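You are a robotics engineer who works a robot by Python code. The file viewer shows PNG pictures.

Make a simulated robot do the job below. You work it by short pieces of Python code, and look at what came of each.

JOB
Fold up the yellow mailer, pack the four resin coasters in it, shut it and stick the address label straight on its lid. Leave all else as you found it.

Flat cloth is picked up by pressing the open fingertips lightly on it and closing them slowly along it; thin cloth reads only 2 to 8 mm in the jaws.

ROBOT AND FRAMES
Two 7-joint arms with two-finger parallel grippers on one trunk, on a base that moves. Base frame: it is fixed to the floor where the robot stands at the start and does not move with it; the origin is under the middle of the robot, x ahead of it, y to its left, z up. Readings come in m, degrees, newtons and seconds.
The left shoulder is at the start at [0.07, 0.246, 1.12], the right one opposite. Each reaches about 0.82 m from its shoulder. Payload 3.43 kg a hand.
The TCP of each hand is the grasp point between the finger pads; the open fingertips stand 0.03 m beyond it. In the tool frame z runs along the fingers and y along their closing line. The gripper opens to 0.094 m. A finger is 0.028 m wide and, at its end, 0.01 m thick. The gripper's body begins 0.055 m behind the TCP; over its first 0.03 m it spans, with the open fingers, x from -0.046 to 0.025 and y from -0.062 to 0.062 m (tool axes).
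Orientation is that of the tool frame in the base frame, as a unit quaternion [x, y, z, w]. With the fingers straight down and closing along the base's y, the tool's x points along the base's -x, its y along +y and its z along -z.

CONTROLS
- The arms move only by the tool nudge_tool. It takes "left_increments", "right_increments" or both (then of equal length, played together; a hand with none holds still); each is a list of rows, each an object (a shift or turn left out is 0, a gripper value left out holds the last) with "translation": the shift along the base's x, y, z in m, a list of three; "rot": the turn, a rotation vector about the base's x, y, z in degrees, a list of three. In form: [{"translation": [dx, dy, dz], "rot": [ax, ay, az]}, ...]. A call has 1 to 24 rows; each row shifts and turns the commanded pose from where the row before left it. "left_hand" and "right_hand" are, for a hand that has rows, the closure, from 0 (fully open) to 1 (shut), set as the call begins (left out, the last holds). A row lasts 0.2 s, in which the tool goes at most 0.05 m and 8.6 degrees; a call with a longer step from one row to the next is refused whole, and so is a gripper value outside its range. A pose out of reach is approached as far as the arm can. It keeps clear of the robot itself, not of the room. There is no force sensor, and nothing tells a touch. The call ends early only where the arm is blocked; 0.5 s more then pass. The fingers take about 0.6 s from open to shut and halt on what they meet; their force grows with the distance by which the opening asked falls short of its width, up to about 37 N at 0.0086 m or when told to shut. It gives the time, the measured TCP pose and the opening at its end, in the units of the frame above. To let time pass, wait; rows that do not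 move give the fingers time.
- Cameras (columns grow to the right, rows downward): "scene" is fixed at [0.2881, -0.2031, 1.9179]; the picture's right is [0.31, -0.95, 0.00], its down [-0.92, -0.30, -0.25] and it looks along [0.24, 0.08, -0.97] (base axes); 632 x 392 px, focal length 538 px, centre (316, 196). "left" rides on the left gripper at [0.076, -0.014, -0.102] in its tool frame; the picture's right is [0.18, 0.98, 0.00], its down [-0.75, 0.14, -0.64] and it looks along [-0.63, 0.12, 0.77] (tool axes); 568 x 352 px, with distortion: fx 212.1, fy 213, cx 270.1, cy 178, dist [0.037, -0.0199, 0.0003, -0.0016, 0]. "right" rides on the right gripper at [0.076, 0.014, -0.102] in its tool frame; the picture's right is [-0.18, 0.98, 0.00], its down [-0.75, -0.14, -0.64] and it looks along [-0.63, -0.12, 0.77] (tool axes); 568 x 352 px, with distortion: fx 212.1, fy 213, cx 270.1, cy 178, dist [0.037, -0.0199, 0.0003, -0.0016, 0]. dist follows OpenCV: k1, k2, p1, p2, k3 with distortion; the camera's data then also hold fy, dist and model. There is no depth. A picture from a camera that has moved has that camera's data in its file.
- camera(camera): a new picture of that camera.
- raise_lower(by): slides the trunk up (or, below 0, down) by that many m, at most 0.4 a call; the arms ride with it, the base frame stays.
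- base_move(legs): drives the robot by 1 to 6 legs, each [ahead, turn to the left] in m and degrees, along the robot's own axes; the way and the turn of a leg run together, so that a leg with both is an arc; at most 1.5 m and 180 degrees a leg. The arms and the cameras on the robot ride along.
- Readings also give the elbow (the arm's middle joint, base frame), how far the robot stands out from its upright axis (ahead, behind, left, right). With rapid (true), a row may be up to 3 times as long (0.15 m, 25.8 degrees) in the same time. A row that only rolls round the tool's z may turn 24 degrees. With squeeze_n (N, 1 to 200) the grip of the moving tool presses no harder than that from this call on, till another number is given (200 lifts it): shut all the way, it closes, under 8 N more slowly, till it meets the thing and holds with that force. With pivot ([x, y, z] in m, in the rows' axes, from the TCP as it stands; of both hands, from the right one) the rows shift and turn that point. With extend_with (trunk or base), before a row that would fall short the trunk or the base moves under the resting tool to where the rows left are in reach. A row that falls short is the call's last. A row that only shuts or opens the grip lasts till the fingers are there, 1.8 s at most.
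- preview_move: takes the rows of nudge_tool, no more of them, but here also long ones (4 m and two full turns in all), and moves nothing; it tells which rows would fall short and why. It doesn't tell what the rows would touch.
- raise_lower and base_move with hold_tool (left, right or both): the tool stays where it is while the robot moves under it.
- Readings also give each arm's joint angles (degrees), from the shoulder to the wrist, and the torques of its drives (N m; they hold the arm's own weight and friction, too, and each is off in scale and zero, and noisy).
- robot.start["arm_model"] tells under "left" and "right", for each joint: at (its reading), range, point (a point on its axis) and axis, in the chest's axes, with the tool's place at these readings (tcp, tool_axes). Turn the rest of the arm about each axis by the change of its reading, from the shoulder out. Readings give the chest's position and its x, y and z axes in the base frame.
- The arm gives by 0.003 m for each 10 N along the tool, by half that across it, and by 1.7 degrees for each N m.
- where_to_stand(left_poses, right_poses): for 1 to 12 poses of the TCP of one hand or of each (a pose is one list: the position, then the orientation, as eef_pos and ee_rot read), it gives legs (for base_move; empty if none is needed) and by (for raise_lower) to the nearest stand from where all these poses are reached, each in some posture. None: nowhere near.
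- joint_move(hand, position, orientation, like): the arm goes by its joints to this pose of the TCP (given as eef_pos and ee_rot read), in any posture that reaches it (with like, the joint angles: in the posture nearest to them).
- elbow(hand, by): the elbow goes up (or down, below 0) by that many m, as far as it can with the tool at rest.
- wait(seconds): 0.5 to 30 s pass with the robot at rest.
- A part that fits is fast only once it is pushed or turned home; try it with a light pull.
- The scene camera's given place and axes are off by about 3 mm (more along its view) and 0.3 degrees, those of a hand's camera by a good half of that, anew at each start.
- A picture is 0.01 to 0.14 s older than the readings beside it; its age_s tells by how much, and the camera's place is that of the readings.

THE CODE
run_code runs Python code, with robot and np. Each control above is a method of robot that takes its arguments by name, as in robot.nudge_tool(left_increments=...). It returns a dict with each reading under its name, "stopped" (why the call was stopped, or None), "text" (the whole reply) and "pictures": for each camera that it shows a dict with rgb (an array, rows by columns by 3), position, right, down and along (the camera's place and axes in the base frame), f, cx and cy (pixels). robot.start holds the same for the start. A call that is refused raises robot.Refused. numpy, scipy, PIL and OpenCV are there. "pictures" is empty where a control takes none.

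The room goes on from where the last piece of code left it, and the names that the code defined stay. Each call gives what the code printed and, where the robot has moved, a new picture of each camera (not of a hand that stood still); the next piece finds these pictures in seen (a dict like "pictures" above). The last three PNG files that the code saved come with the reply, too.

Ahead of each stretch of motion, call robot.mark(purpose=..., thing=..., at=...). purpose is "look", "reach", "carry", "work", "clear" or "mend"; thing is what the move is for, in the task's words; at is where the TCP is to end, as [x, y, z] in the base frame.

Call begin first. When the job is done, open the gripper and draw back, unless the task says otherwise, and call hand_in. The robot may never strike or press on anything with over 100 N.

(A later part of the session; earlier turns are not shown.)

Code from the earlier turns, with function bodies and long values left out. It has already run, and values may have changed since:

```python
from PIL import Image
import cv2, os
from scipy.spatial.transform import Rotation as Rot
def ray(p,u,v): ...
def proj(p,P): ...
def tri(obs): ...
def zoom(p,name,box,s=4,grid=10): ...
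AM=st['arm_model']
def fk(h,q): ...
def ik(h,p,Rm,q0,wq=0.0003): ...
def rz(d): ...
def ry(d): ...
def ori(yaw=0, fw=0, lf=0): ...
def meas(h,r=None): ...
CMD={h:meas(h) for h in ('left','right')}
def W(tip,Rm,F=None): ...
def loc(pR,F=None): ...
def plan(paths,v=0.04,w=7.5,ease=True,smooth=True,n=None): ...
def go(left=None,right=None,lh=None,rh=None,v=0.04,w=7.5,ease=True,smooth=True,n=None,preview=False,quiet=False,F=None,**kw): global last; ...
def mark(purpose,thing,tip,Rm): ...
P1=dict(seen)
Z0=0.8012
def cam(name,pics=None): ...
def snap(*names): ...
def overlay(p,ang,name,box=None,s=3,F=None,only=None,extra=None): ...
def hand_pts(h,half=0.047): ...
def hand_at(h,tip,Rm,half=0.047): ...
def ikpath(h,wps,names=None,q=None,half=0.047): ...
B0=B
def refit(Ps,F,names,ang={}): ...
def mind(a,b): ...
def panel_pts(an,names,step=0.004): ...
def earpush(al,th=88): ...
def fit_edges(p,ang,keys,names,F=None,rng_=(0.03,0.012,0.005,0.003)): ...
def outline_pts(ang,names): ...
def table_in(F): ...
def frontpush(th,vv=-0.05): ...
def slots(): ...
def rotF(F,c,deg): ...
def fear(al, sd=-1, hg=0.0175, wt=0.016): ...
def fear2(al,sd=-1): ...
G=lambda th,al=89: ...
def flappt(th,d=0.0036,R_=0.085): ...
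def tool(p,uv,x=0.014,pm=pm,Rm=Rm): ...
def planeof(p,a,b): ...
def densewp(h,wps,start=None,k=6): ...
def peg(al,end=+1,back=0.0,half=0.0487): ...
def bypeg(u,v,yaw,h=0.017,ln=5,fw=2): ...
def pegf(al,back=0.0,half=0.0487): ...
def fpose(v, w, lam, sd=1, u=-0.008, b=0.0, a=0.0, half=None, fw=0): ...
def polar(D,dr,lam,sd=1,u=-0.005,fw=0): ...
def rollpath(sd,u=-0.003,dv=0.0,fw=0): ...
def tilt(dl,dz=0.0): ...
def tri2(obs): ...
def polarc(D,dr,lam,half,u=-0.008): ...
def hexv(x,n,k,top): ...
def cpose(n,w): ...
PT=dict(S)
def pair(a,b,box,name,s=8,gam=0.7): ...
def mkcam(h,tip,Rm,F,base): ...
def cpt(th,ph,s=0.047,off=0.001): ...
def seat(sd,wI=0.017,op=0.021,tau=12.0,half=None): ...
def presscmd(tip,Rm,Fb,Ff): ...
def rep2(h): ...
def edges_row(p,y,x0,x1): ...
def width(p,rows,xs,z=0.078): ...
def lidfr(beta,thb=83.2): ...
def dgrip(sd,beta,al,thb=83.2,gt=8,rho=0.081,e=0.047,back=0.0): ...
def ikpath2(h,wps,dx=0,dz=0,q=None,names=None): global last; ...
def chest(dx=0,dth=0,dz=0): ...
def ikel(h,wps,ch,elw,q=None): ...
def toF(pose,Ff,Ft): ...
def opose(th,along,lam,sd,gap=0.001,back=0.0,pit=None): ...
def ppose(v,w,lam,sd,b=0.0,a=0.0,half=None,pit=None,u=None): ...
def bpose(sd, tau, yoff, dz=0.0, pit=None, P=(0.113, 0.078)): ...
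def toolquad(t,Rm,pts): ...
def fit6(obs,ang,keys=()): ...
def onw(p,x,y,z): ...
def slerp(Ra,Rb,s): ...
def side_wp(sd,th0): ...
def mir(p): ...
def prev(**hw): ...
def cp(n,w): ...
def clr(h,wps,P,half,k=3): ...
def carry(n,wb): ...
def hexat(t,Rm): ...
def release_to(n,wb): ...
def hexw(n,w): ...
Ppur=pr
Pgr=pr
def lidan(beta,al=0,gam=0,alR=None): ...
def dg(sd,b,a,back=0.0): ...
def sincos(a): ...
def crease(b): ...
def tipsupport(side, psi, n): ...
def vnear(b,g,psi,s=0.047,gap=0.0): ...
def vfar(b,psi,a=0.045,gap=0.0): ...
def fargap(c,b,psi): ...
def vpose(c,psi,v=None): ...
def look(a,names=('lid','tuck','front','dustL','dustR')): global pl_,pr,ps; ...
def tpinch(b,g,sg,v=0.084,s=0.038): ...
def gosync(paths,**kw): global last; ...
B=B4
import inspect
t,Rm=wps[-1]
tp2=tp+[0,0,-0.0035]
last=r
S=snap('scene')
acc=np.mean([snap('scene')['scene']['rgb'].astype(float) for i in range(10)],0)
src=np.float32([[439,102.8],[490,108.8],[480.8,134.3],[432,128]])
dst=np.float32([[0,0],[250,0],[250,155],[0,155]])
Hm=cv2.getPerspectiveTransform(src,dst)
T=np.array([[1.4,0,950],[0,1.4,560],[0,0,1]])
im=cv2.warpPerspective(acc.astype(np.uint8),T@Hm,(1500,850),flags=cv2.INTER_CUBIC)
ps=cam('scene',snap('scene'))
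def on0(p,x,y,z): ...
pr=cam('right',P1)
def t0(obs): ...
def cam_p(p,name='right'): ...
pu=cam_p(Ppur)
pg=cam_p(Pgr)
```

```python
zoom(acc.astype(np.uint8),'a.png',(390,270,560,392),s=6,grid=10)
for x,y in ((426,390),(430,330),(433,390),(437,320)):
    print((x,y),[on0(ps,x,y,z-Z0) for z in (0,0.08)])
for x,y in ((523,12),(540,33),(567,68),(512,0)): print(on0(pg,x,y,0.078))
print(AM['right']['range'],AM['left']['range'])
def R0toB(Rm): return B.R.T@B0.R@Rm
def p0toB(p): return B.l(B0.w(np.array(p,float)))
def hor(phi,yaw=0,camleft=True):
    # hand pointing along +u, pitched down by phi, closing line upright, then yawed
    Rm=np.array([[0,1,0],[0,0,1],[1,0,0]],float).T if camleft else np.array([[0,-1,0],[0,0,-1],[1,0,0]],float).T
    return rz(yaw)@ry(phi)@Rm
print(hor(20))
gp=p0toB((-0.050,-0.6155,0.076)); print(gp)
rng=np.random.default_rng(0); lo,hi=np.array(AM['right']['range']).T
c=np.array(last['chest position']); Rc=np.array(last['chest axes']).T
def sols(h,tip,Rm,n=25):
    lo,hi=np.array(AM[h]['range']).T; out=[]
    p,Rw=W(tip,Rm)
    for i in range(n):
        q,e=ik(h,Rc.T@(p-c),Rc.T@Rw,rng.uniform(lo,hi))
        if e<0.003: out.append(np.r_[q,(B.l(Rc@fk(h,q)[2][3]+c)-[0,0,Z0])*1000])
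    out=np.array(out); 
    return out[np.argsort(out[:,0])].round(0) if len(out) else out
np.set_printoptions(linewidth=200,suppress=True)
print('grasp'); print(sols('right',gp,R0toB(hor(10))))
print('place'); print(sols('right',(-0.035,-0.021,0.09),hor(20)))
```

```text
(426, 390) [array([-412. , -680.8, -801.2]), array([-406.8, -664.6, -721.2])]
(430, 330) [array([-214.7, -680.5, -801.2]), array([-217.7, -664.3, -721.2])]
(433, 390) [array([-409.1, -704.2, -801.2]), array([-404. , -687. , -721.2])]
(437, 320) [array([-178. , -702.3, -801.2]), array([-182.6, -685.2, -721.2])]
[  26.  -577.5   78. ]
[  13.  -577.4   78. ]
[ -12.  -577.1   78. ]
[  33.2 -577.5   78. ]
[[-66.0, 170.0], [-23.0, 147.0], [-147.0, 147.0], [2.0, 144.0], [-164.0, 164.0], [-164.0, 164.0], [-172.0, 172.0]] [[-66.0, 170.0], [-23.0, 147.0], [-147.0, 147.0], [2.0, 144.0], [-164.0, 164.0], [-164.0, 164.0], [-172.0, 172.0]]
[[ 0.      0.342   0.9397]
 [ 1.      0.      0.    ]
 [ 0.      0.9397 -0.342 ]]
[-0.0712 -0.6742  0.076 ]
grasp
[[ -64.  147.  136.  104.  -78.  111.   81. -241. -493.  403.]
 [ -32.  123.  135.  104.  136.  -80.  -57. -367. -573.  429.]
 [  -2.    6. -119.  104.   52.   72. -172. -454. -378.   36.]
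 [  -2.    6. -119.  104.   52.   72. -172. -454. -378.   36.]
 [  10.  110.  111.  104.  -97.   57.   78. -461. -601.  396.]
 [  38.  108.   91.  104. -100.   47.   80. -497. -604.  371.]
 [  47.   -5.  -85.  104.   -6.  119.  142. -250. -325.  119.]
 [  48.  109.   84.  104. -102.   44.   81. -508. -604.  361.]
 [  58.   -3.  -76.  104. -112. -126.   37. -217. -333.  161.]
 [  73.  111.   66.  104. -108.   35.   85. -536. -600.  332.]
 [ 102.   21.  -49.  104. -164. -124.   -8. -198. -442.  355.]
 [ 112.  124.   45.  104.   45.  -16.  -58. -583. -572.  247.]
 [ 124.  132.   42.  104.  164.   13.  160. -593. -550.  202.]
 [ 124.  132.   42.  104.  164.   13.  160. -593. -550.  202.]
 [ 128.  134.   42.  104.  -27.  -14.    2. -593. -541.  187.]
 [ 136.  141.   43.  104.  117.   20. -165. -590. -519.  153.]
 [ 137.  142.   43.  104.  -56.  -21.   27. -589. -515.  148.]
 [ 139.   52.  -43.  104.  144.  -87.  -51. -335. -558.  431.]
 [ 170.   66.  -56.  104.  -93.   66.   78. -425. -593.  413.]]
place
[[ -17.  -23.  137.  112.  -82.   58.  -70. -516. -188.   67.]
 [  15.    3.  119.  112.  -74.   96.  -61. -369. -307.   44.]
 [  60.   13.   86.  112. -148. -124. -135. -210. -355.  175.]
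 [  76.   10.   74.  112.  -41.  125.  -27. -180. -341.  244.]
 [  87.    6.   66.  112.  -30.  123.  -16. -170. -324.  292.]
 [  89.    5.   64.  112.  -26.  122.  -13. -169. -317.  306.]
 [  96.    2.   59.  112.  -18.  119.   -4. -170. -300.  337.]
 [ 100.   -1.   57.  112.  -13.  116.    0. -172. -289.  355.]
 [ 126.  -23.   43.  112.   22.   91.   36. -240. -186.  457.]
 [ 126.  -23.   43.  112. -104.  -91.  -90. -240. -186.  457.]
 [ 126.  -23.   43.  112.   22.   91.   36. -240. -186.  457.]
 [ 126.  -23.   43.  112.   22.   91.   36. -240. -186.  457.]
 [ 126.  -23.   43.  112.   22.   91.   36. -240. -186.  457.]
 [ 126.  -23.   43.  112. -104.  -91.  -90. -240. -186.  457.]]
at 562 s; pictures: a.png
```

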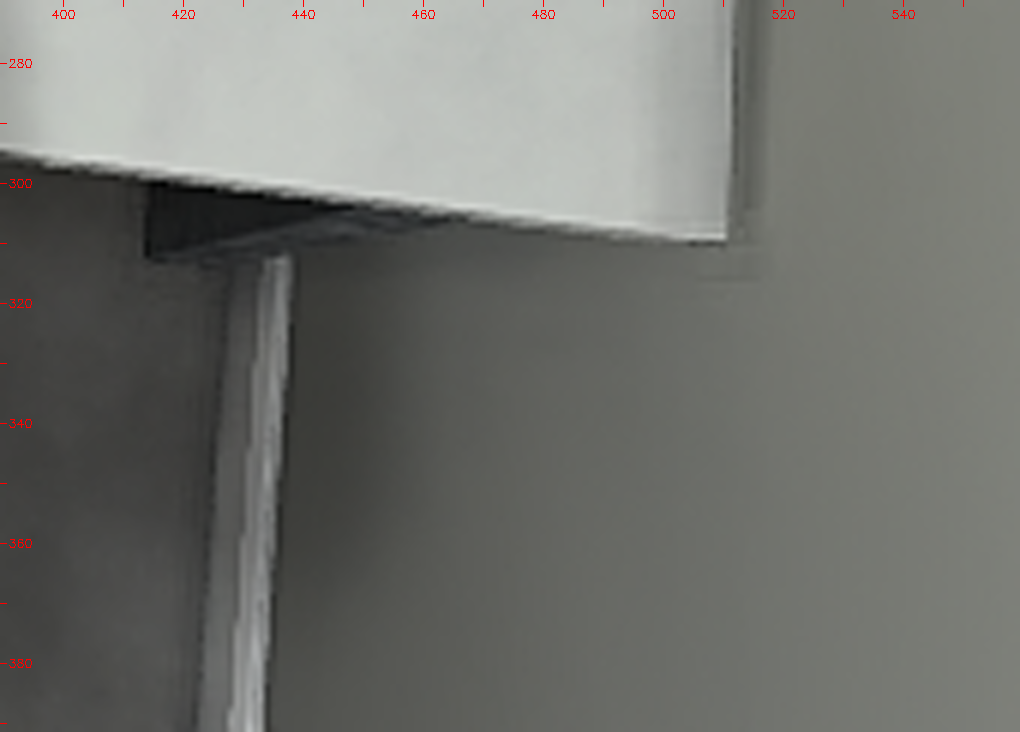

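```python
def Z(p,Rm): return p0toB(p),R0toB(Rm)
DEL=-12
def pin(phi,dl=None): return ry(phi)@rz(DEL if dl is None else dl)@hor(0)
G0=np.array([-0.0515,-0.612,0.0755]); RG=pin(4)
pre=G0-0.05*RG[:,2]
lift=(tp2+[0,0,0.035],Rm)
path=[lift,Z((-0.06,-0.12,0.16),ori(130,0,0)),Z((-0.07,-0.30,0.18),ori(190,-10,0)),Z((-0.09,-0.47,0.17),ori(240,-35,0)),Z((-0.115,-0.575,0.12),pin(25)),Z(pre,RG),Z(G0,RG)]
def dense(h,wps,k=3):
    return densewp(h,wps,k=k)
q=ikpath('right',dense('right',path,3),half=0.02)
prev(right=path)
```

```text
0 [ 75.   6. 105.  80.  33. 127. 116.] err 0.0 elbow [-0.18 -0.32  0.25] wrist [-0.037 -0.02   0.303] low [-0.026 -0.006  0.081]
1 [ 77.   6. 105.  80.  33. 128. 116.] err 0.0 elbow [-0.17 -0.32  0.26] wrist [-0.037 -0.02   0.315] low [-0.026 -0.006  0.093]
2 [ 78.   6. 105.  80.  34. 129. 115.] err 0.0 elbow [-0.17 -0.32  0.27] wrist [-0.037 -0.02   0.326] low [-0.026 -0.006  0.105]
3 [ 81.  16. 104.  89.  37. 129. 103.] err 0.0 elbow [-0.18 -0.37  0.28] wrist [-0.04  -0.072  0.344] low [-0.02  -0.081  0.123]
4 [ 83.  26. 104.  96.  41. 129.  89.] err 0.0 elbow [-0.19 -0.42  0.3 ] wrist [-0.042 -0.125  0.362] low [-0.016 -0.127  0.141]
5 [ 86.  36. 104. 102.  44. 127.  74.] err 0.0 elbow [-0.21 -0.47  0.31] wrist [-0.045 -0.179  0.38 ] low [-0.07 -0.18  0.16]
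6 [ 89.  48. 101. 110.  46. 125.  53.] err 0.0 elbow [-0.24 -0.51  0.32] wrist [-0.065 -0.233  0.386] low [-0.081 -0.256  0.166]
7 [ 92.  60. 100. 116.  48. 121.  30.] err 0.0 elbow [-0.29 -0.55  0.33] wrist [-0.086 -0.292  0.392] low [-0.081 -0.324  0.172]
8 [ 93.  72.  99. 120.  51. 116.   4.] err 0.0 elbow [-0.34 -0.59  0.33] wrist [-0.106 -0.355  0.397] low [-0.085 -0.33   0.177]
9 [ 93.  85.  99. 128.  48. 108. -14.] err 0.0 elbow [-0.41 -0.61  0.33] wrist [-0.147 -0.4    0.385] low [-0.102 -0.392  0.168]
10 [ 93. 100.  97. 133.  50.  93. -32.] err 0.0 elbow [-0.48 -0.61  0.32] wrist [-0.188 -0.454  0.37 ] low [-0.116 -0.456  0.159]
11 [ 94. 114.  92. 133.  57.  75. -55.] err 0.0 elbow [-0.55 -0.6   0.31] wrist [-0.226 -0.517  0.35 ] low [-0.127 -0.521  0.151]
12 [ 94. 124.  85. 137.  48.  60. -57.] err 0.0 elbow [-0.59 -0.58  0.31] wrist [-0.262 -0.528  0.31 ] low [-0.135 -0.561  0.13 ]
13 [ 96. 132.  75. 137.  36.  43. -57.] err 0.0 elbow [-0.63 -0.55  0.3 ] wrist [-0.295 -0.545  0.263] low [-0.143 -0.601  0.111]
14 [103. 140.  62. 133.  25.  26. -60.] err 0.0 elbow [-0.65 -0.53  0.26] wrist [-0.324 -0.569  0.211] low [-0.142 -0.615  0.092]
15 [112. 144.  53. 129.  20.  18. -60.] err 0.0 elbow [-0.66 -0.51  0.22] wrist [-0.33  -0.578  0.173] low [-0.219 -0.589  0.071]
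16 [119. 147.  46. 123.   3.   7. -44.] err 0.0 elbow [-0.65 -0.5   0.19] wrist [-0.332 -0.587  0.134] low [-0.21  -0.599  0.047]
17 [ 123.  147.   41.  117.   72.   -8. -106.] err 0.0 elbow [-0.64 -0.49  0.17] wrist [-0.331 -0.595  0.094] low [-0.199 -0.609  0.022]
18 [ 128.  147.   39.  115.   71.   -5. -109.] err 0.0 elbow [-0.63 -0.49  0.16] wrist [-0.315 -0.6    0.093] low [-0.183 -0.613  0.021]
19 [ 133.  147.   38.  112.   70.   -2. -111.] err 0.0 elbow [-0.61 -0.5   0.15] wrist [-0.299 -0.605  0.092] low [-0.167 -0.618  0.02 ]
20 [ 138.  146.   37.  110.   69.   -0. -112.] err 0.0 elbow [-0.6  -0.5   0.13] wrist [-0.283 -0.609  0.091] low [-0.151 -0.623  0.019]
right hand would fall short: row 6 (row 6: joint 2 at its end (1 is at the shoulder); short by 0.017 m and 6.0 degrees; another posture of the arm reaches the last pose; with extend_with the robot looks for a place from which the rows are in reach)
at 562 s; pictures: scene
```

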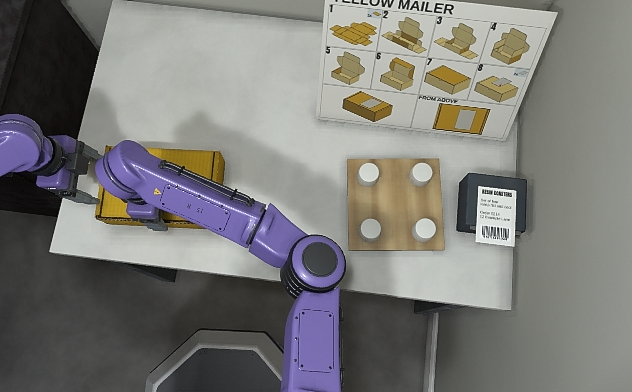

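```python
def prevt(**hw):
    rows={}
    for h,wps in hw.items():
        cur=CMD[h]; rr=[]
        for t,Rm in wps:
            p,Rw=W(t,Rm); rr.append({'translation':[float(x) for x in p-cur[0]],'rot':[float(x) for x in np.degrees(Rot.from_matrix(Rw@cur[1].T).as_rotvec())]}); cur=(p,Rw)
        rows[h+'_increments']=rr
    return robot.preview_move(**rows)['text']
for DEL in (-12,-5,0,-20):
  for phi in (4,15):
    RG=pin(phi); pre=G0-0.04*RG[:,2]
    tail=[Z(pre,RG),Z(G0,RG)]
    A=[lift,Z((-0.06,-0.12,0.16),ori(130,0,0)),Z((-0.07,-0.30,0.18),ori(190,-10,0)),Z((-0.07,-0.47,0.15),ori(240,-25,0)),Z((-0.095,-0.59,0.11),pin(40))]
    Bp=[lift,Z((-0.04,-0.10,0.16),ori(150,0,0)),Z((0.0,-0.22,0.18),ori(210,-25,0)),Z((0.02,-0.36,0.16),pin(35)),Z((-0.04,-0.50,0.12),pin(15)),Z((-0.09,-0.57,0.10),pin(phi))]
    print(DEL,phi,'A',prevt(right=A+tail)[:150]); print('    B',prevt(right=Bp+tail)[:150])
```

```text
-12 4 A right hand would fall short: row 6 (row 6: joint 2 at its end (1 is at the shoulder); short by 0.007 m and 5.0 degrees; another posture of the arm rea
    B every row is in reach
-12 15 A every row is in reach
    B every row is in reach
-5 4 A every row is in reach
    B every row is in reach
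-5 15 A every row is in reach
    B every row is in reach
0 4 A right hand would fall short: row 6, 7 (row 6: joint 2, 7 at its end (1 is at the shoulder); short by 0.008 m and 5.0 degrees; another posture of the a
    B every row is in reach
0 15 A every row is in reach
    B every row is in reach
-20 4 A every row is in reach
    B every row is in reach
-20 15 A every row is in reach
    B every row is in reach
at 562 s; pictures: scene
```

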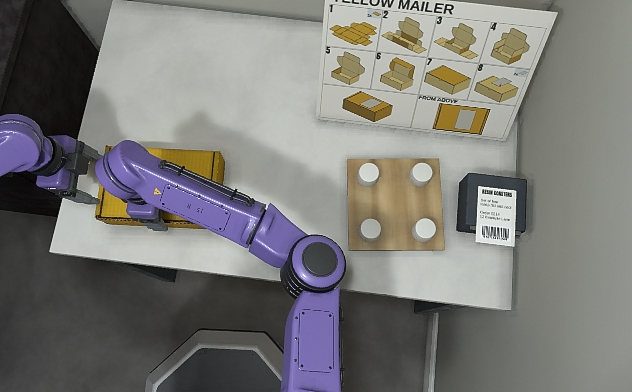

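```python
DEL=-12; RG=pin(5); pre=G0-0.045*RG[:,2]
print([on0(ps,x,y,0.05) for x,y in ((368.5,174),(421.5,174),(370,229),(425.5,229))])
Bp=[lift,Z((-0.04,-0.10,0.16),ori(150,0,0)),Z((0.0,-0.22,0.18),ori(210,-25,0)),Z((0.01,-0.36,0.17),pin(35)),Z((-0.045,-0.50,0.14),pin(18)),Z((-0.098,-0.575,0.105),pin(8)),Z(pre,RG)]
q=ikpath('right',dense('right',Bp,2),half=0.02)
back=[Z(G0,RG),Z(G0+[0.005,0,0.05],pin(25)),Z((-0.01,-0.48,0.19),pin(25)),Z((0.0,-0.32,0.19),pin(25)),Z((-0.02,-0.15,0.17),pin(25)),((-0.035,-0.021,0.12),pin(25)),((-0.035,-0.021,0.088),pin(15)),((-0.10,-0.01,0.10),pin(15))]
print(prevt(right=Bp+back))
q=ikpath('right',dense('right',Bp+back,2)[14:],q=q,half=0.005)
def boxpts(u,v,w,n=6): return np.array([p0toB((a,b,c)) for a in np.linspace(*u,n) for b in np.linspace(*v,n) for c in np.linspace(*w,3)])
OBS=np.vstack([boxpts((-0.044,0.072),(-0.676,-0.558),(0,0.077),12)]+[boxpts((x/1000-0.02,x/1000+0.02),(y/1000-0.02,y/1000+0.02),(0,0.055),4) for x,y,_ in [on0(ps,x,y,0.05) for x,y in ((368.5,174),(421.5,174),(370,229),(425.5,229))]])
print(clr('right',Bp,OBS,0.02,k=3))
print('wall',[round(float(min(B0.l(B.w(p))[1] for p in hand_at('right',t,R_,0.02))),3) for t,R_ in dense('right',Bp+back[:2],2)[-8:]])
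```

```text
[array([  50.5, -360.1,   50. ]), array([  64., -469.,   50.]), array([ -64.4, -374.5,   50. ]), array([ -50.7, -485.5,   50. ])]
0 [ 76.   6. 105.  80.  33. 127. 116.] err 0.0 elbow [-0.18 -0.32  0.26] wrist [-0.037 -0.02   0.309] low [-0.026 -0.006  0.087]
1 [ 78.   6. 105.  80.  34. 129. 115.] err 0.0 elbow [-0.17 -0.32  0.27] wrist [-0.037 -0.02   0.326] low [-0.026 -0.006  0.105]
2 [ 84.  19. 102.  89.  41. 127.  86.] err 0.0 elbow [-0.18 -0.38  0.3 ] wrist [-0.03  -0.088  0.353] low [-0.007 -0.089  0.132]
3 [ 89.  31. 100.  95.  47. 124.  55.] err 0.0 elbow [-0.2  -0.44  0.32] wrist [-0.024 -0.161  0.38 ] low [-0.047 -0.169  0.16 ]
4 [ 95.  42.  95. 106.  44. 117.  28.] err 0.0 elbow [-0.23 -0.49  0.34] wrist [-0.055 -0.206  0.384] low [-0.019 -0.191  0.165]
5 [ 96.  58.  93. 116.  42. 102.   2.] err 0.0 elbow [-0.28 -0.55  0.34] wrist [-0.085 -0.277  0.379] low [-0.016 -0.263  0.169]
6 [100.  68.  84. 126.  25. 100. -21.] err 0.0 elbow [-0.32 -0.58  0.34] wrist [-0.124 -0.306  0.345] low [-0.018 -0.348  0.154]
7 [ 96.  84.  78. 134.   7.  84. -40.] err 0.0 elbow [-0.4  -0.6   0.32] wrist [-0.165 -0.365  0.293] low [-0.007 -0.409  0.144]
8 [ 93. 103.  72. 139.  -3.  64. -31.] err 0.0 elbow [-0.49 -0.61  0.31] wrist [-0.214 -0.432  0.251] low [-0.035 -0.477  0.127]
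9 [ 96. 118.  61. 136. -18.  42. -16.] err 0.0 elbow [-0.57 -0.59  0.29] wrist [-0.259 -0.499  0.206] low [-0.148 -0.511  0.105]
10 [106. 130.  50. 132. -30.  28.  -8.] err 0.0 elbow [-0.62 -0.56  0.26] wrist [-0.293 -0.534  0.171] low [-0.174 -0.546  0.08 ]
11 [118. 145.  45. 126. -35.  10.  -6.] err 0.0 elbow [-0.65 -0.5   0.2 ] wrist [-0.325 -0.569  0.135] low [-0.199 -0.582  0.054]
12 [122. 147.  43. 121. -54.   6.  13.] err 0.0 elbow [-0.64 -0.49  0.18] wrist [-0.326 -0.583  0.117] low [-0.197 -0.596  0.039]
13 [115. 138.  41. 117. -94.  17.  53.] err 0.0 elbow [-0.63 -0.53  0.21] wrist [-0.326 -0.597  0.098] low [-0.195 -0.61   0.024]
every row is in reach
0 [118. 135.  39. 113. -88.  18.  49.] err 0.0 elbow [-0.61 -0.54  0.21] wrist [-0.304 -0.603  0.096] low [-0.174 -0.616  0.022]
1 [122. 130.  36. 110. -84.  19.  46.] err 0.0 elbow [-0.59 -0.55  0.21] wrist [-0.283 -0.609  0.094] low [-0.152 -0.623  0.021]
2 [ 92. 119.  60. 116. -48.  22.  25.] err 0.0 elbow [-0.58 -0.59  0.3 ] wrist [-0.274 -0.61   0.156] low [-0.158 -0.622  0.061]
3 [ 59. 118.  92. 119. -16.  20.   9.] err 0.0 elbow [-0.55 -0.59  0.38] wrist [-0.259 -0.611  0.216] low [-0.161 -0.622  0.102]
4 [ 50. 117. 106. 129.  -3.  33.  -4.] err 0.0 elbow [-0.53 -0.59  0.39] wrist [-0.236 -0.547  0.249] low [-0.138 -0.557  0.134]
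5 [ 48. 111. 118. 135.   6.  48. -18.] err 0.0 elbow [-0.51 -0.6   0.39] wrist [-0.213 -0.482  0.281] low [-0.115 -0.493  0.167]
6 [ 48.  98. 122. 140.  -1.  70. -27.] err 0.0 elbow [-0.46 -0.61  0.34] wrist [-0.202 -0.403  0.281] low [-0.104 -0.414  0.167]
7 [ 53.  79. 119. 140. -13.  94. -40.] err 0.0 elbow [-0.38 -0.6   0.28] wrist [-0.191 -0.323  0.281] low [-0.093 -0.334  0.167]
8 [ 60.  59. 109. 138. -31. 117. -49.] err 0.0 elbow [-0.31 -0.55  0.24] wrist [-0.195 -0.238  0.271] low [-0.097 -0.249  0.157]
9 [ 69.  41.  97. 131. -43. 136. -55.] err 0.0 elbow [-0.24 -0.49  0.24] wrist [-0.199 -0.152  0.261] low [-0.101 -0.163  0.147]
10 [ 73.  22.  88. 120. -51. 147. -55.] err 0.0 elbow [-0.19 -0.4   0.24] wrist [-0.214 -0.064  0.236] low [-0.116 -0.071  0.122]
11 [ 71.   4.  85. 105. -53. 148. -54.] err 0.0 elbow [-0.18 -0.31  0.23] wrist [-0.23   0.025  0.211] low [-0.132  0.021  0.097]
12 [ 70.   3.  81. 104. -58. 148. -50.] err 0.0 elbow [-0.19 -0.3   0.22] wrist [-0.237  0.025  0.178] low [-0.129  0.021  0.072]
13 [ 69.   2.  76. 101. -63. 147. -46.] err 0.0 elbow [-0.19 -0.3   0.21] wrist [-0.243  0.025  0.144] low [-0.126  0.021  0.048]
14 [ 77.  -3.  70. 104. -64. 162. -49.] err 0.0 elbow [-0.18 -0.28  0.25] wrist [-0.275  0.03   0.15 ] low [-0.159  0.027  0.054]
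15 [ 91. -12.  62. 107. -45. 164. -35.] err 0.0 elbow [-0.18 -0.23  0.31] wrist [-0.308  0.036  0.156] low [-0.191  0.032  0.06 ]
[0.334, 0.339, 0.345, 0.314, 0.284, 0.244, 0.209, 0.182, 0.156, 0.139, 0.107, 0.096, 0.081, 0.069, 0.056, 0.042, 0.044, 0.055, 0.053, 0.052, 0.052]
wall [-0.565, -0.602, -0.616, -0.63, -0.635, -0.639, -0.639, -0.639]
at 562 s; pictures: scene
```

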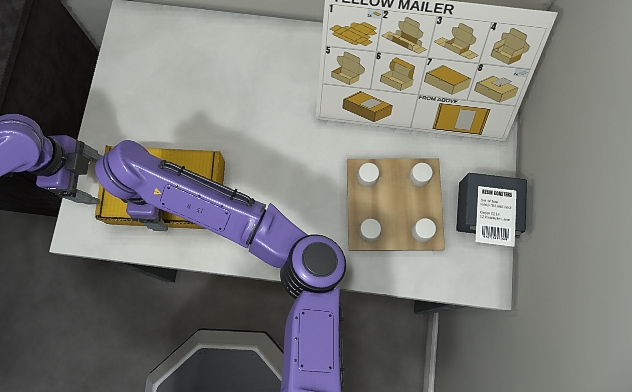

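```python
mark('clear','lid of the yellow mailer',*lift)
go(right=[lift],n=6)
S=snap('scene','left','right')
overlay(cam('left',S),lidan(0,90,90),'b.png',box=(130,50,400,230),s=4,only=['lid'])
overlay(cam('right',S),lidan(0,90,90),'c.png',box=(0,0,400,240),s=3,only=['lid'])
```

```text
Traceback (most recent call last):
  File "code214", line 2, in <module>
    go(right=[lift],n=6)
    ~~^^^^^^^^^^^^^^^^^^
  File "code11", line 50, in go
    rows,poses,N=plan(paths,v,w,ease,smooth,n)
                 ~~~~^^^^^^^^^^^^^^^^^^^^^^^^^
  File "code11", line 29, in plan
    D={h:dense(CMD[h],wp,v,w,smooth) for h,wp in paths.items()}
         ~~~~~^^^^^^^^^^^^^^^^^^^^^^
TypeError: dense() takes from 2 to 3 positional arguments but 5 were given
at 562 s; pictures: none, as the robot has not moved
```

```python
import linecache,re
found=[]
for k in range(1,215):
    L=linecache.getlines('code%d'%k)
    for i,l in enumerate(L):
        if l.startswith('def dense('): found.append((k,i))
print(found)
k,i=[f for f in found if f[0]<200][-1]
L=linecache.getlines('code%d'%k); j=i+1
while L[j].startswith((' ','\t')) : j+=1
srcd=''.join(L[i:j]); print(srcd); exec(srcd,globals())
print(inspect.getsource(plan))
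# other names reused in this session
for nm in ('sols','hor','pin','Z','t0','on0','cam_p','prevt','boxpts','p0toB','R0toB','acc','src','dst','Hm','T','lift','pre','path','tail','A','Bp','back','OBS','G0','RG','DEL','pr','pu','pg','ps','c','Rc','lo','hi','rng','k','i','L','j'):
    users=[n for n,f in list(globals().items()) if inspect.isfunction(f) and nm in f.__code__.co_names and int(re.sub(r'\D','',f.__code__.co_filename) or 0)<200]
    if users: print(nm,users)
```

```text
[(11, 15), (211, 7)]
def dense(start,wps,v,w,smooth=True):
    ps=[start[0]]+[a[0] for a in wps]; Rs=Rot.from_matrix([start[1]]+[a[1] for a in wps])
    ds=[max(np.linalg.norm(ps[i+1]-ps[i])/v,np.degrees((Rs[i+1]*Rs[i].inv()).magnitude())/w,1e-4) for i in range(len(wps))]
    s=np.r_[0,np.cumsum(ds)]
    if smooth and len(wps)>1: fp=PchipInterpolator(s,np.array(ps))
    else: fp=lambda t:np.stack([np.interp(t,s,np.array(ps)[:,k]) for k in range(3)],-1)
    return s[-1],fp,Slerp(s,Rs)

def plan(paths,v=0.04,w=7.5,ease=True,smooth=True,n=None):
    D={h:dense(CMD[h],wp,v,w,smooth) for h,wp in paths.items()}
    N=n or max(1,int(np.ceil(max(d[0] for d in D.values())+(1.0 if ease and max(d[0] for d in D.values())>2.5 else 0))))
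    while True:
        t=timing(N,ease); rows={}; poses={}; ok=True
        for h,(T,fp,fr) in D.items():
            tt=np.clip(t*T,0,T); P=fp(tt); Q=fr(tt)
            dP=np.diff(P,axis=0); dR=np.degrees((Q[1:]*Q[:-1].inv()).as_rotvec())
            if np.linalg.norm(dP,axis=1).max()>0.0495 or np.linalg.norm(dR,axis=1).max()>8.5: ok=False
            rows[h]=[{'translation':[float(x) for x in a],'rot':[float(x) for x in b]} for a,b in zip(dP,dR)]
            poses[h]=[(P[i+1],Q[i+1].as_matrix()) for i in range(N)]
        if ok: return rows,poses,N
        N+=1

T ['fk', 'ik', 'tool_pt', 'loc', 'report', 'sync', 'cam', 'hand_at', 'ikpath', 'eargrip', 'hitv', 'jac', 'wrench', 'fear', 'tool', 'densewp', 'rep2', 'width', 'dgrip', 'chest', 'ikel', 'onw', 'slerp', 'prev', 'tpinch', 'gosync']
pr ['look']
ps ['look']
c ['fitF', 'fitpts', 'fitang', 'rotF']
at 562 s; pictures: none, as the robot has not moved
```

```python
mark('clear','lid of the yellow mailer',*lift)
go(right=[lift],n=6)
S=snap('scene','left','right')
overlay(cam('left',S),lidan(0,90,90),'b.png',box=(130,50,400,230),s=4,only=['lid'])
overlay(cam('right',S),lidan(0,90,90),'c.png',box=(0,0,400,240),s=3,only=['lid'])
```

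```text
right tip [-57.7 -21.7 108.7] meas-cmd [-1.7 -1.7  1.4] rot [-0.1  0.1  0.1] open 0.0615 q [ 78.   6. 105.  80.  34. 129. 115.] tq [16.54, -1.14, 8.54, 2.23, 0.15, 0.23, 0.04]
at 563 s; pictures: scene, right, b.png, c.png
```

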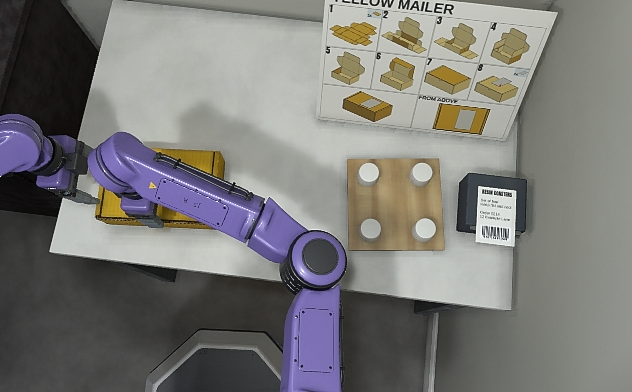

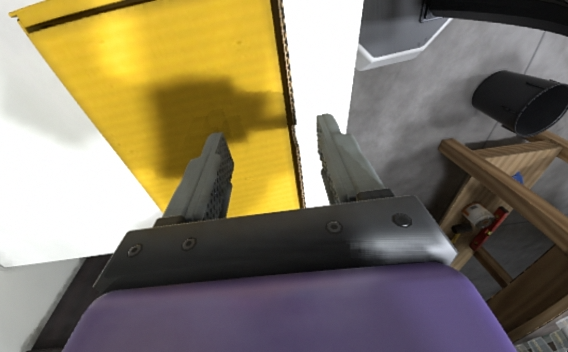

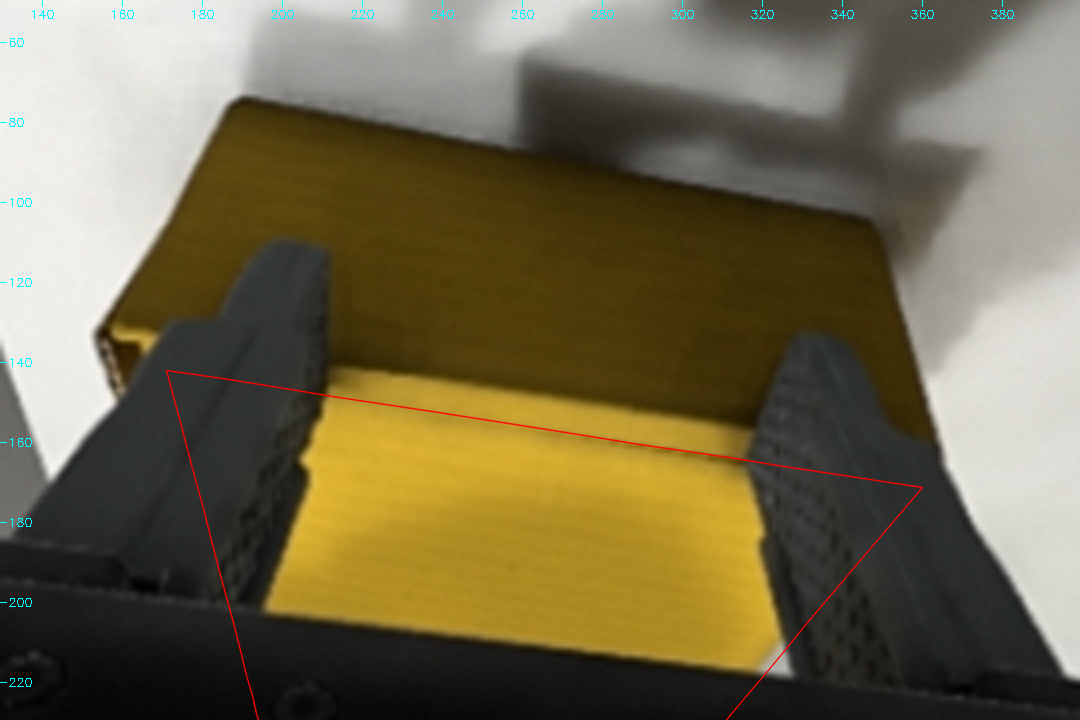

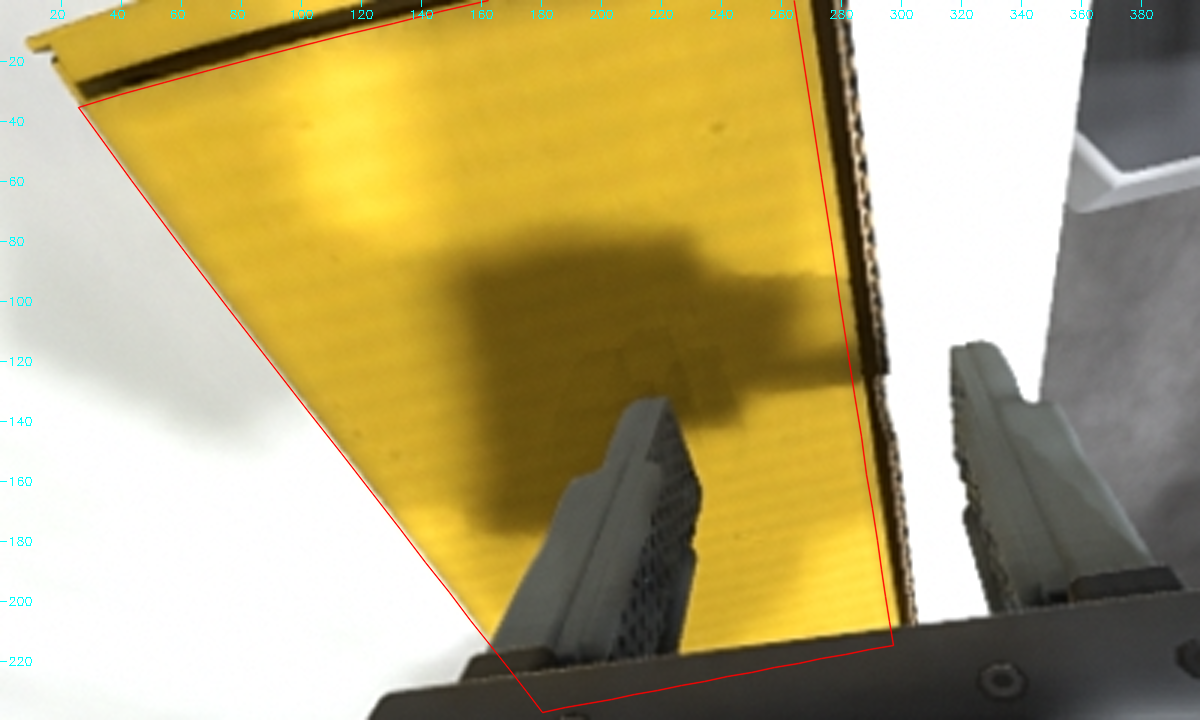

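```python
DEL=-6; RG=pin(5); G0=np.array([-0.0505,-0.613,0.0755]); pre=G0-0.045*RG[:,2]
Bp=[Z((-0.04,-0.10,0.155),ori(145,0,0)),Z((0.0,-0.22,0.18),ori(210,-25,0)),Z((0.01,-0.36,0.17),pin(35)),Z((-0.045,-0.50,0.14),pin(18)),Z((-0.098,-0.58,0.102),pin(8)),Z(pre,RG)]
back=[Z(G0,RG),Z(G0+[0.005,0,0.05],pin(25)),Z((-0.01,-0.48,0.19),pin(25)),Z((0.0,-0.32,0.19),pin(25)),Z((-0.02,-0.15,0.17),pin(25)),((-0.035,-0.021,0.12),pin(25)),((-0.035,-0.021,0.088),pin(15)),((-0.10,-0.01,0.10),pin(15))]
txt=prevt(right=Bp+back); print(txt)
tl,Rl=loc(CMD['left']); print(tl)
Lp=[(tl+[0,0,0.022],Rl),(tl+[0.004,0,0.04],Rl),((0.045,0.09,0.135),ori(-90,0,13))]
print(prevt(left=Lp))
assert txt.startswith('every')
mark('reach','address label',*Z(pre,RG))
go(right=Bp[:3],left=Lp,rh=0.74,v=0.045,w=8.0)
S1=snap('scene','left','right')
```

```text
every row is in reach
[0.     0.1222 0.0651]
every row is in reach
left tip [ 44.   87.7 135.7] meas-cmd [-1.  -2.3  0.7] rot [-0.   0.   0.1] open 0.0763 q [114.  37.  60.  84. -34. -84. -29.] tq [16.47, -1.53, 8.74, -2.74, 0.02, 0.01, -0.04]
right tip [   4.8 -424.6  170.8] meas-cmd [-2.4 -0.8  0.8] rot [-0.3  0.1  0.4] open 0.0244 q [102.  90.  74. 136.  15.  73. -42.] tq [7.7, -1.36, 8.32, 0.46, -0.66, -0.46, 0.09]
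at 570 s; pictures: scene, right, left
```

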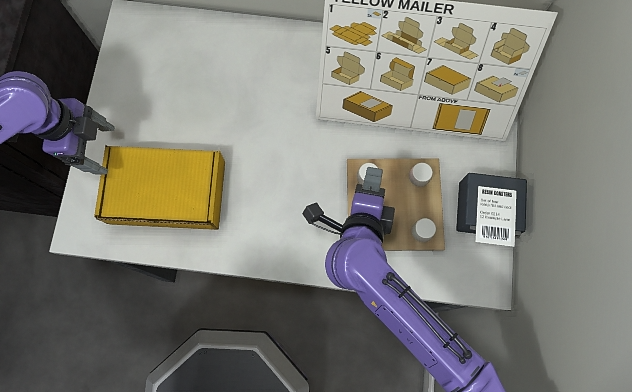

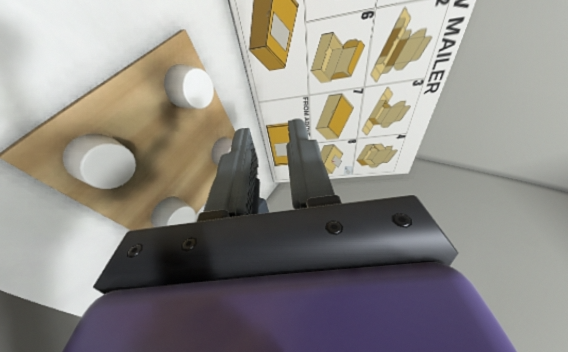

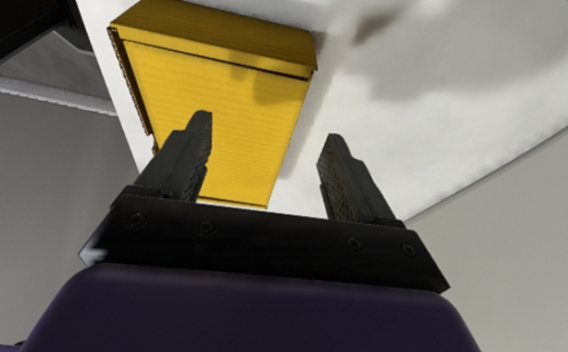

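```python
print(last['right_elbow'], B0.l(np.array(last['right_elbow'])))
txt=prevt(right=Bp[3:]+back); print(txt)
assert txt.startswith('every')
mark('reach','address label',*Z(pre,RG))
go(right=Bp[3:],left=[Lp[-1]],lh=1.0,v=0.03,w=6)
S2=snap('scene','left','right')
print(B0.l(np.array(last['right_elbow'])), loc(meas('right'),B0)[0])
zoom(S2['right'],'a.png',(150,40,400,230),s=5,grid=10)
zoom(S2['left'],'b.png',(200,80,340,230),s=6,grid=10)
```

```text
[0.2221, -0.5054, 1.1129] [-0.407  -0.5767  1.1129]
every row is in reach
left tip [ 43.6  88.3 135.6] meas-cmd [-1.4 -1.7  0.6] rot [-0.1  0.1  0. ] open 0.0001 q [113.  37.  62.  84. -35. -84. -29.] tq [15.85, -2.05, 8.95, -2.71, 0.07, -0.08, -0.11]
right tip [-118.9 -665.2   82.6] meas-cmd [-3.2 -1.4  3.2] rot [-0.1 -0.1  0.1] open 0.0244 q [124. 147.  44. 113.  -8. -12. -24.] tq [-1.24, -6.78, 7.79, 5.06, 0.08, -0.22, 0.1]
[-0.6266 -0.4802  0.9737] [-0.0982 -0.6099  0.0826]
at 573 s; pictures: scene, right, left, a.png, b.png
```

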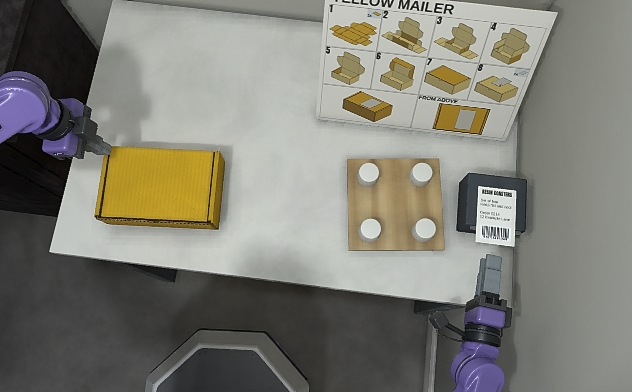

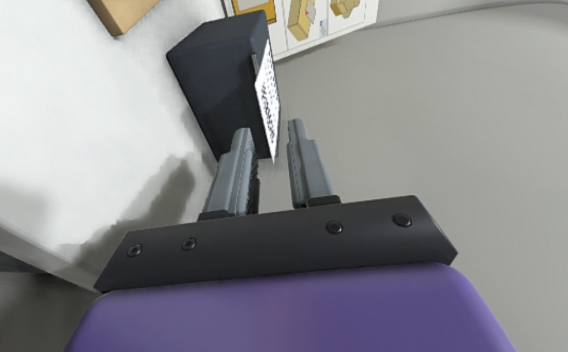

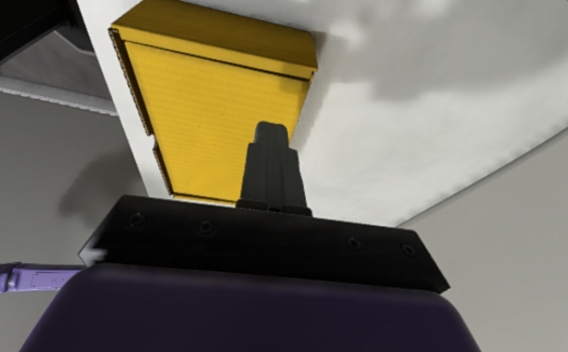

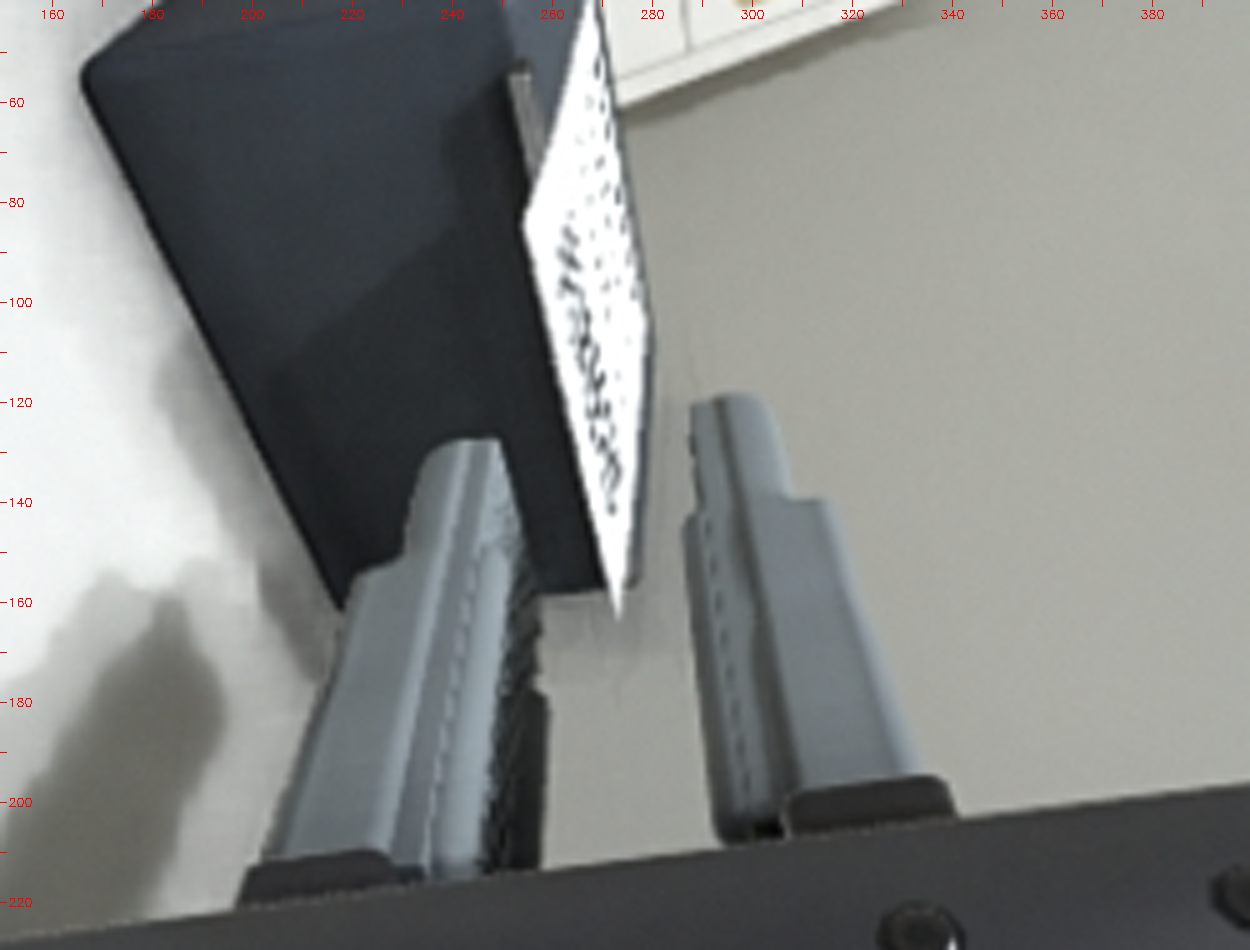

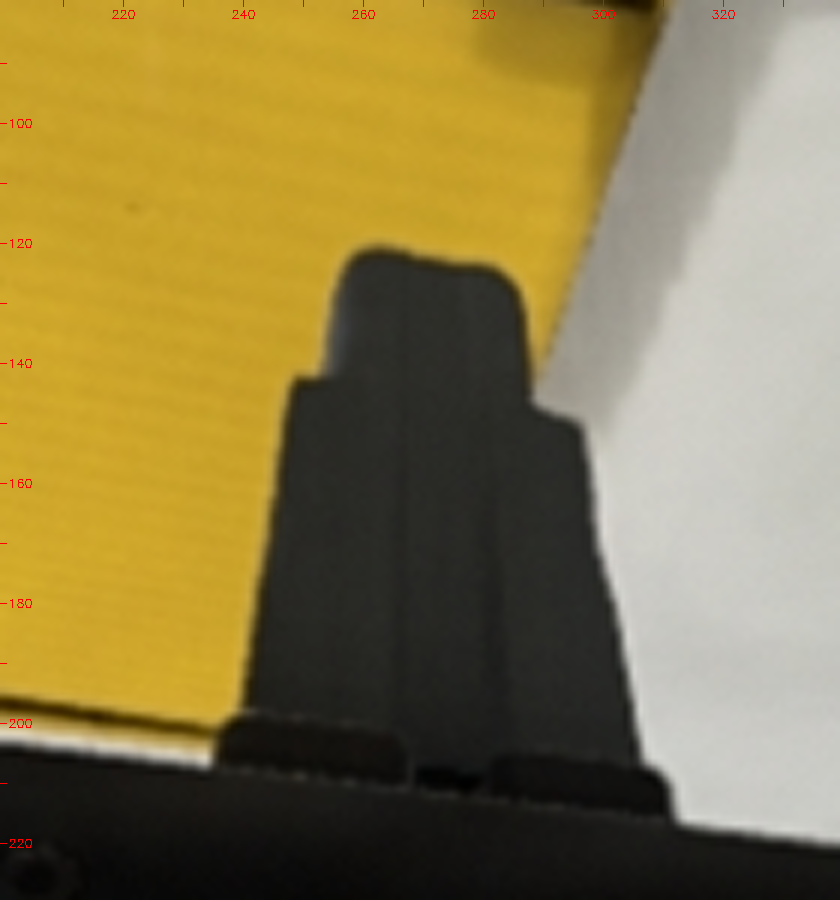

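```python
p2=cam('right',S2); ps2=cam('scene',S2)
print('FL',t0([(ps2,475,241.3),(p2,254.2,84)]))
print('FR',t0([(ps2,514,246.3),(p2,273,164)]))
print('BR',t0([(ps2,516,190),(p2,279.3,103.5)]))
print('BL',t0([(ps2,477.5,185.4),(p2,268.3,38)]))
print('bar',t0([(ps2,469.2,228.5),(p2,251.3,54.3)]))
# finger model check
pw,Rw=meas('right'); hw=last['right_opening']/2
pts=np.array([[0.014,-hw,0.03],[0.014,hw,0.03],[-0.014,-hw,0.03],[-0.014,hw,0.03],[0.014,-hw-0.01,0.03],[0.014,hw+0.01,0.03]])
print(proj(p2,pw+pts@Rw.T).round(1))
print(proj(ps2,pw+pts@Rw.T).round(1))
zoom(S2['scene'],'a.png',(460,225,530,300),s=12,grid=5)
zoom(S2['right'],'b.png',(230,15,300,175),s=7,grid=5)
print((B0.l(p2['position'])-[0,0,Z0]))
```

```text
FL (array([ -68.3, -579.4,   72.9]), array([0.1, 0.1]))
FR (array([ -68.8, -655.6,   73. ]), array([0., 0.]))
BR (array([  45.8, -654.5,   75.4]), array([0.8, 0.8]))
BL (array([  45.8, -578.9,   74.7]), array([0.5, 0.5]))
bar (array([ -43.6, -567.5,   70.6]), array([0., 0.]))
[[251.3 128.5]
 [287.3 122.3]
 [260.2 162.1]
 [292.3 157.2]
 [236.9 131. ]
 [302.5 119.6]]
[[482.4 257.4]
 [486.2 254.5]
 [496.7 260.6]
 [500.8 257.7]
 [480.8 258.5]
 [487.8 253.2]]
[-0.2191 -0.5202  0.1053]
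at 573 s; pictures: a.png, b.png
```

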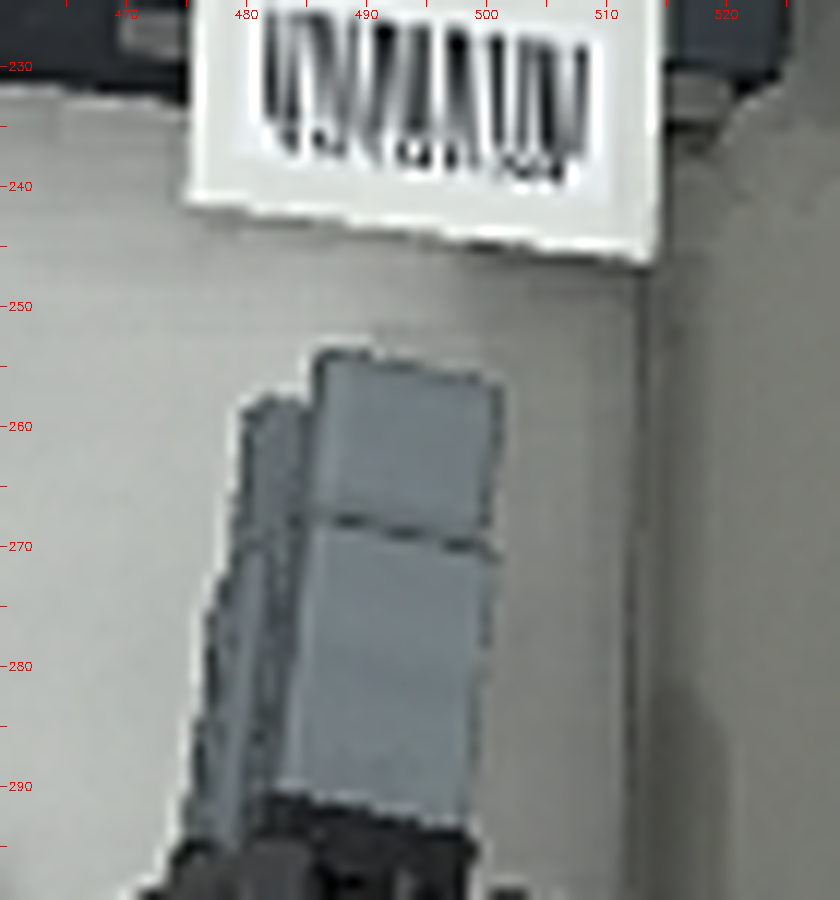

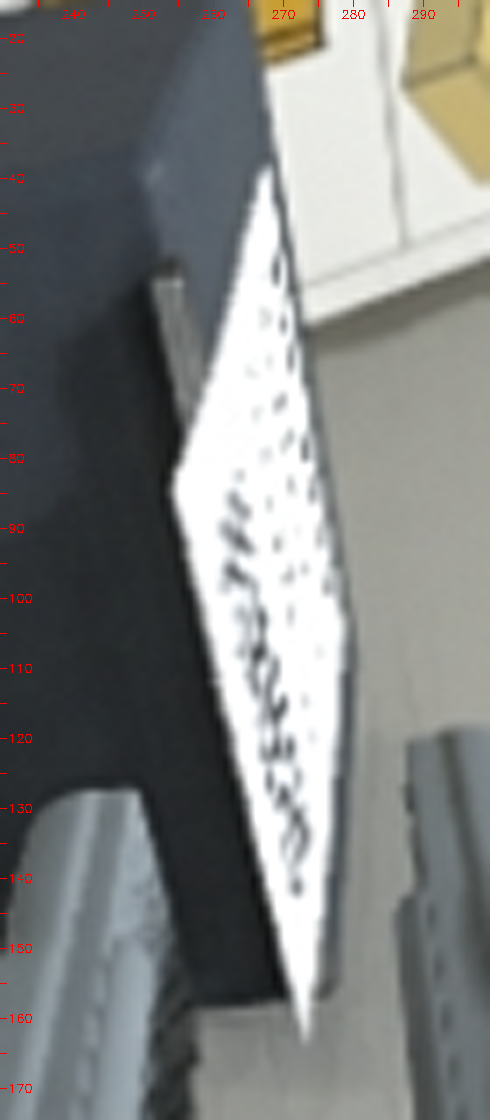

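```python
tc=loc(CMD['right'],B0)[0]; tm=loc(meas('right'),B0)[0]; off=tm-tc; print(off)
G1=np.array([-0.0505,-0.6175,0.0737])-off
mark('reach','address label',*Z(G1,RG))
go(right=[Z(G1-0.022*RG[:,2]+[0,0,0.0005],RG),Z(G1,RG)],n=6)
S3=snap('scene','right')
print(loc(meas('right'),B0)[0])
zoom(S3['scene'],'a.png',(460,205,530,280),s=12,grid=5)
zoom(S3['right'],'b.png',(200,40,340,230),s=6,grid=10)
```

```text
[-0.0031 -0.0016  0.0032]
right tip [ -70.3 -675.4   71.9] meas-cmd [-1.6 -0.7  1.4] rot [-0.2  0.   0.1] open 0.0244 q [134. 141.  38. 105.  -8.  -9. -25.] tq [1.43, -8.77, 7.72, 4.61, 0.09, -0.23, 0.03]
[-0.0489 -0.6166  0.0719]
at 574 s; pictures: scene, right, a.png, b.png
```

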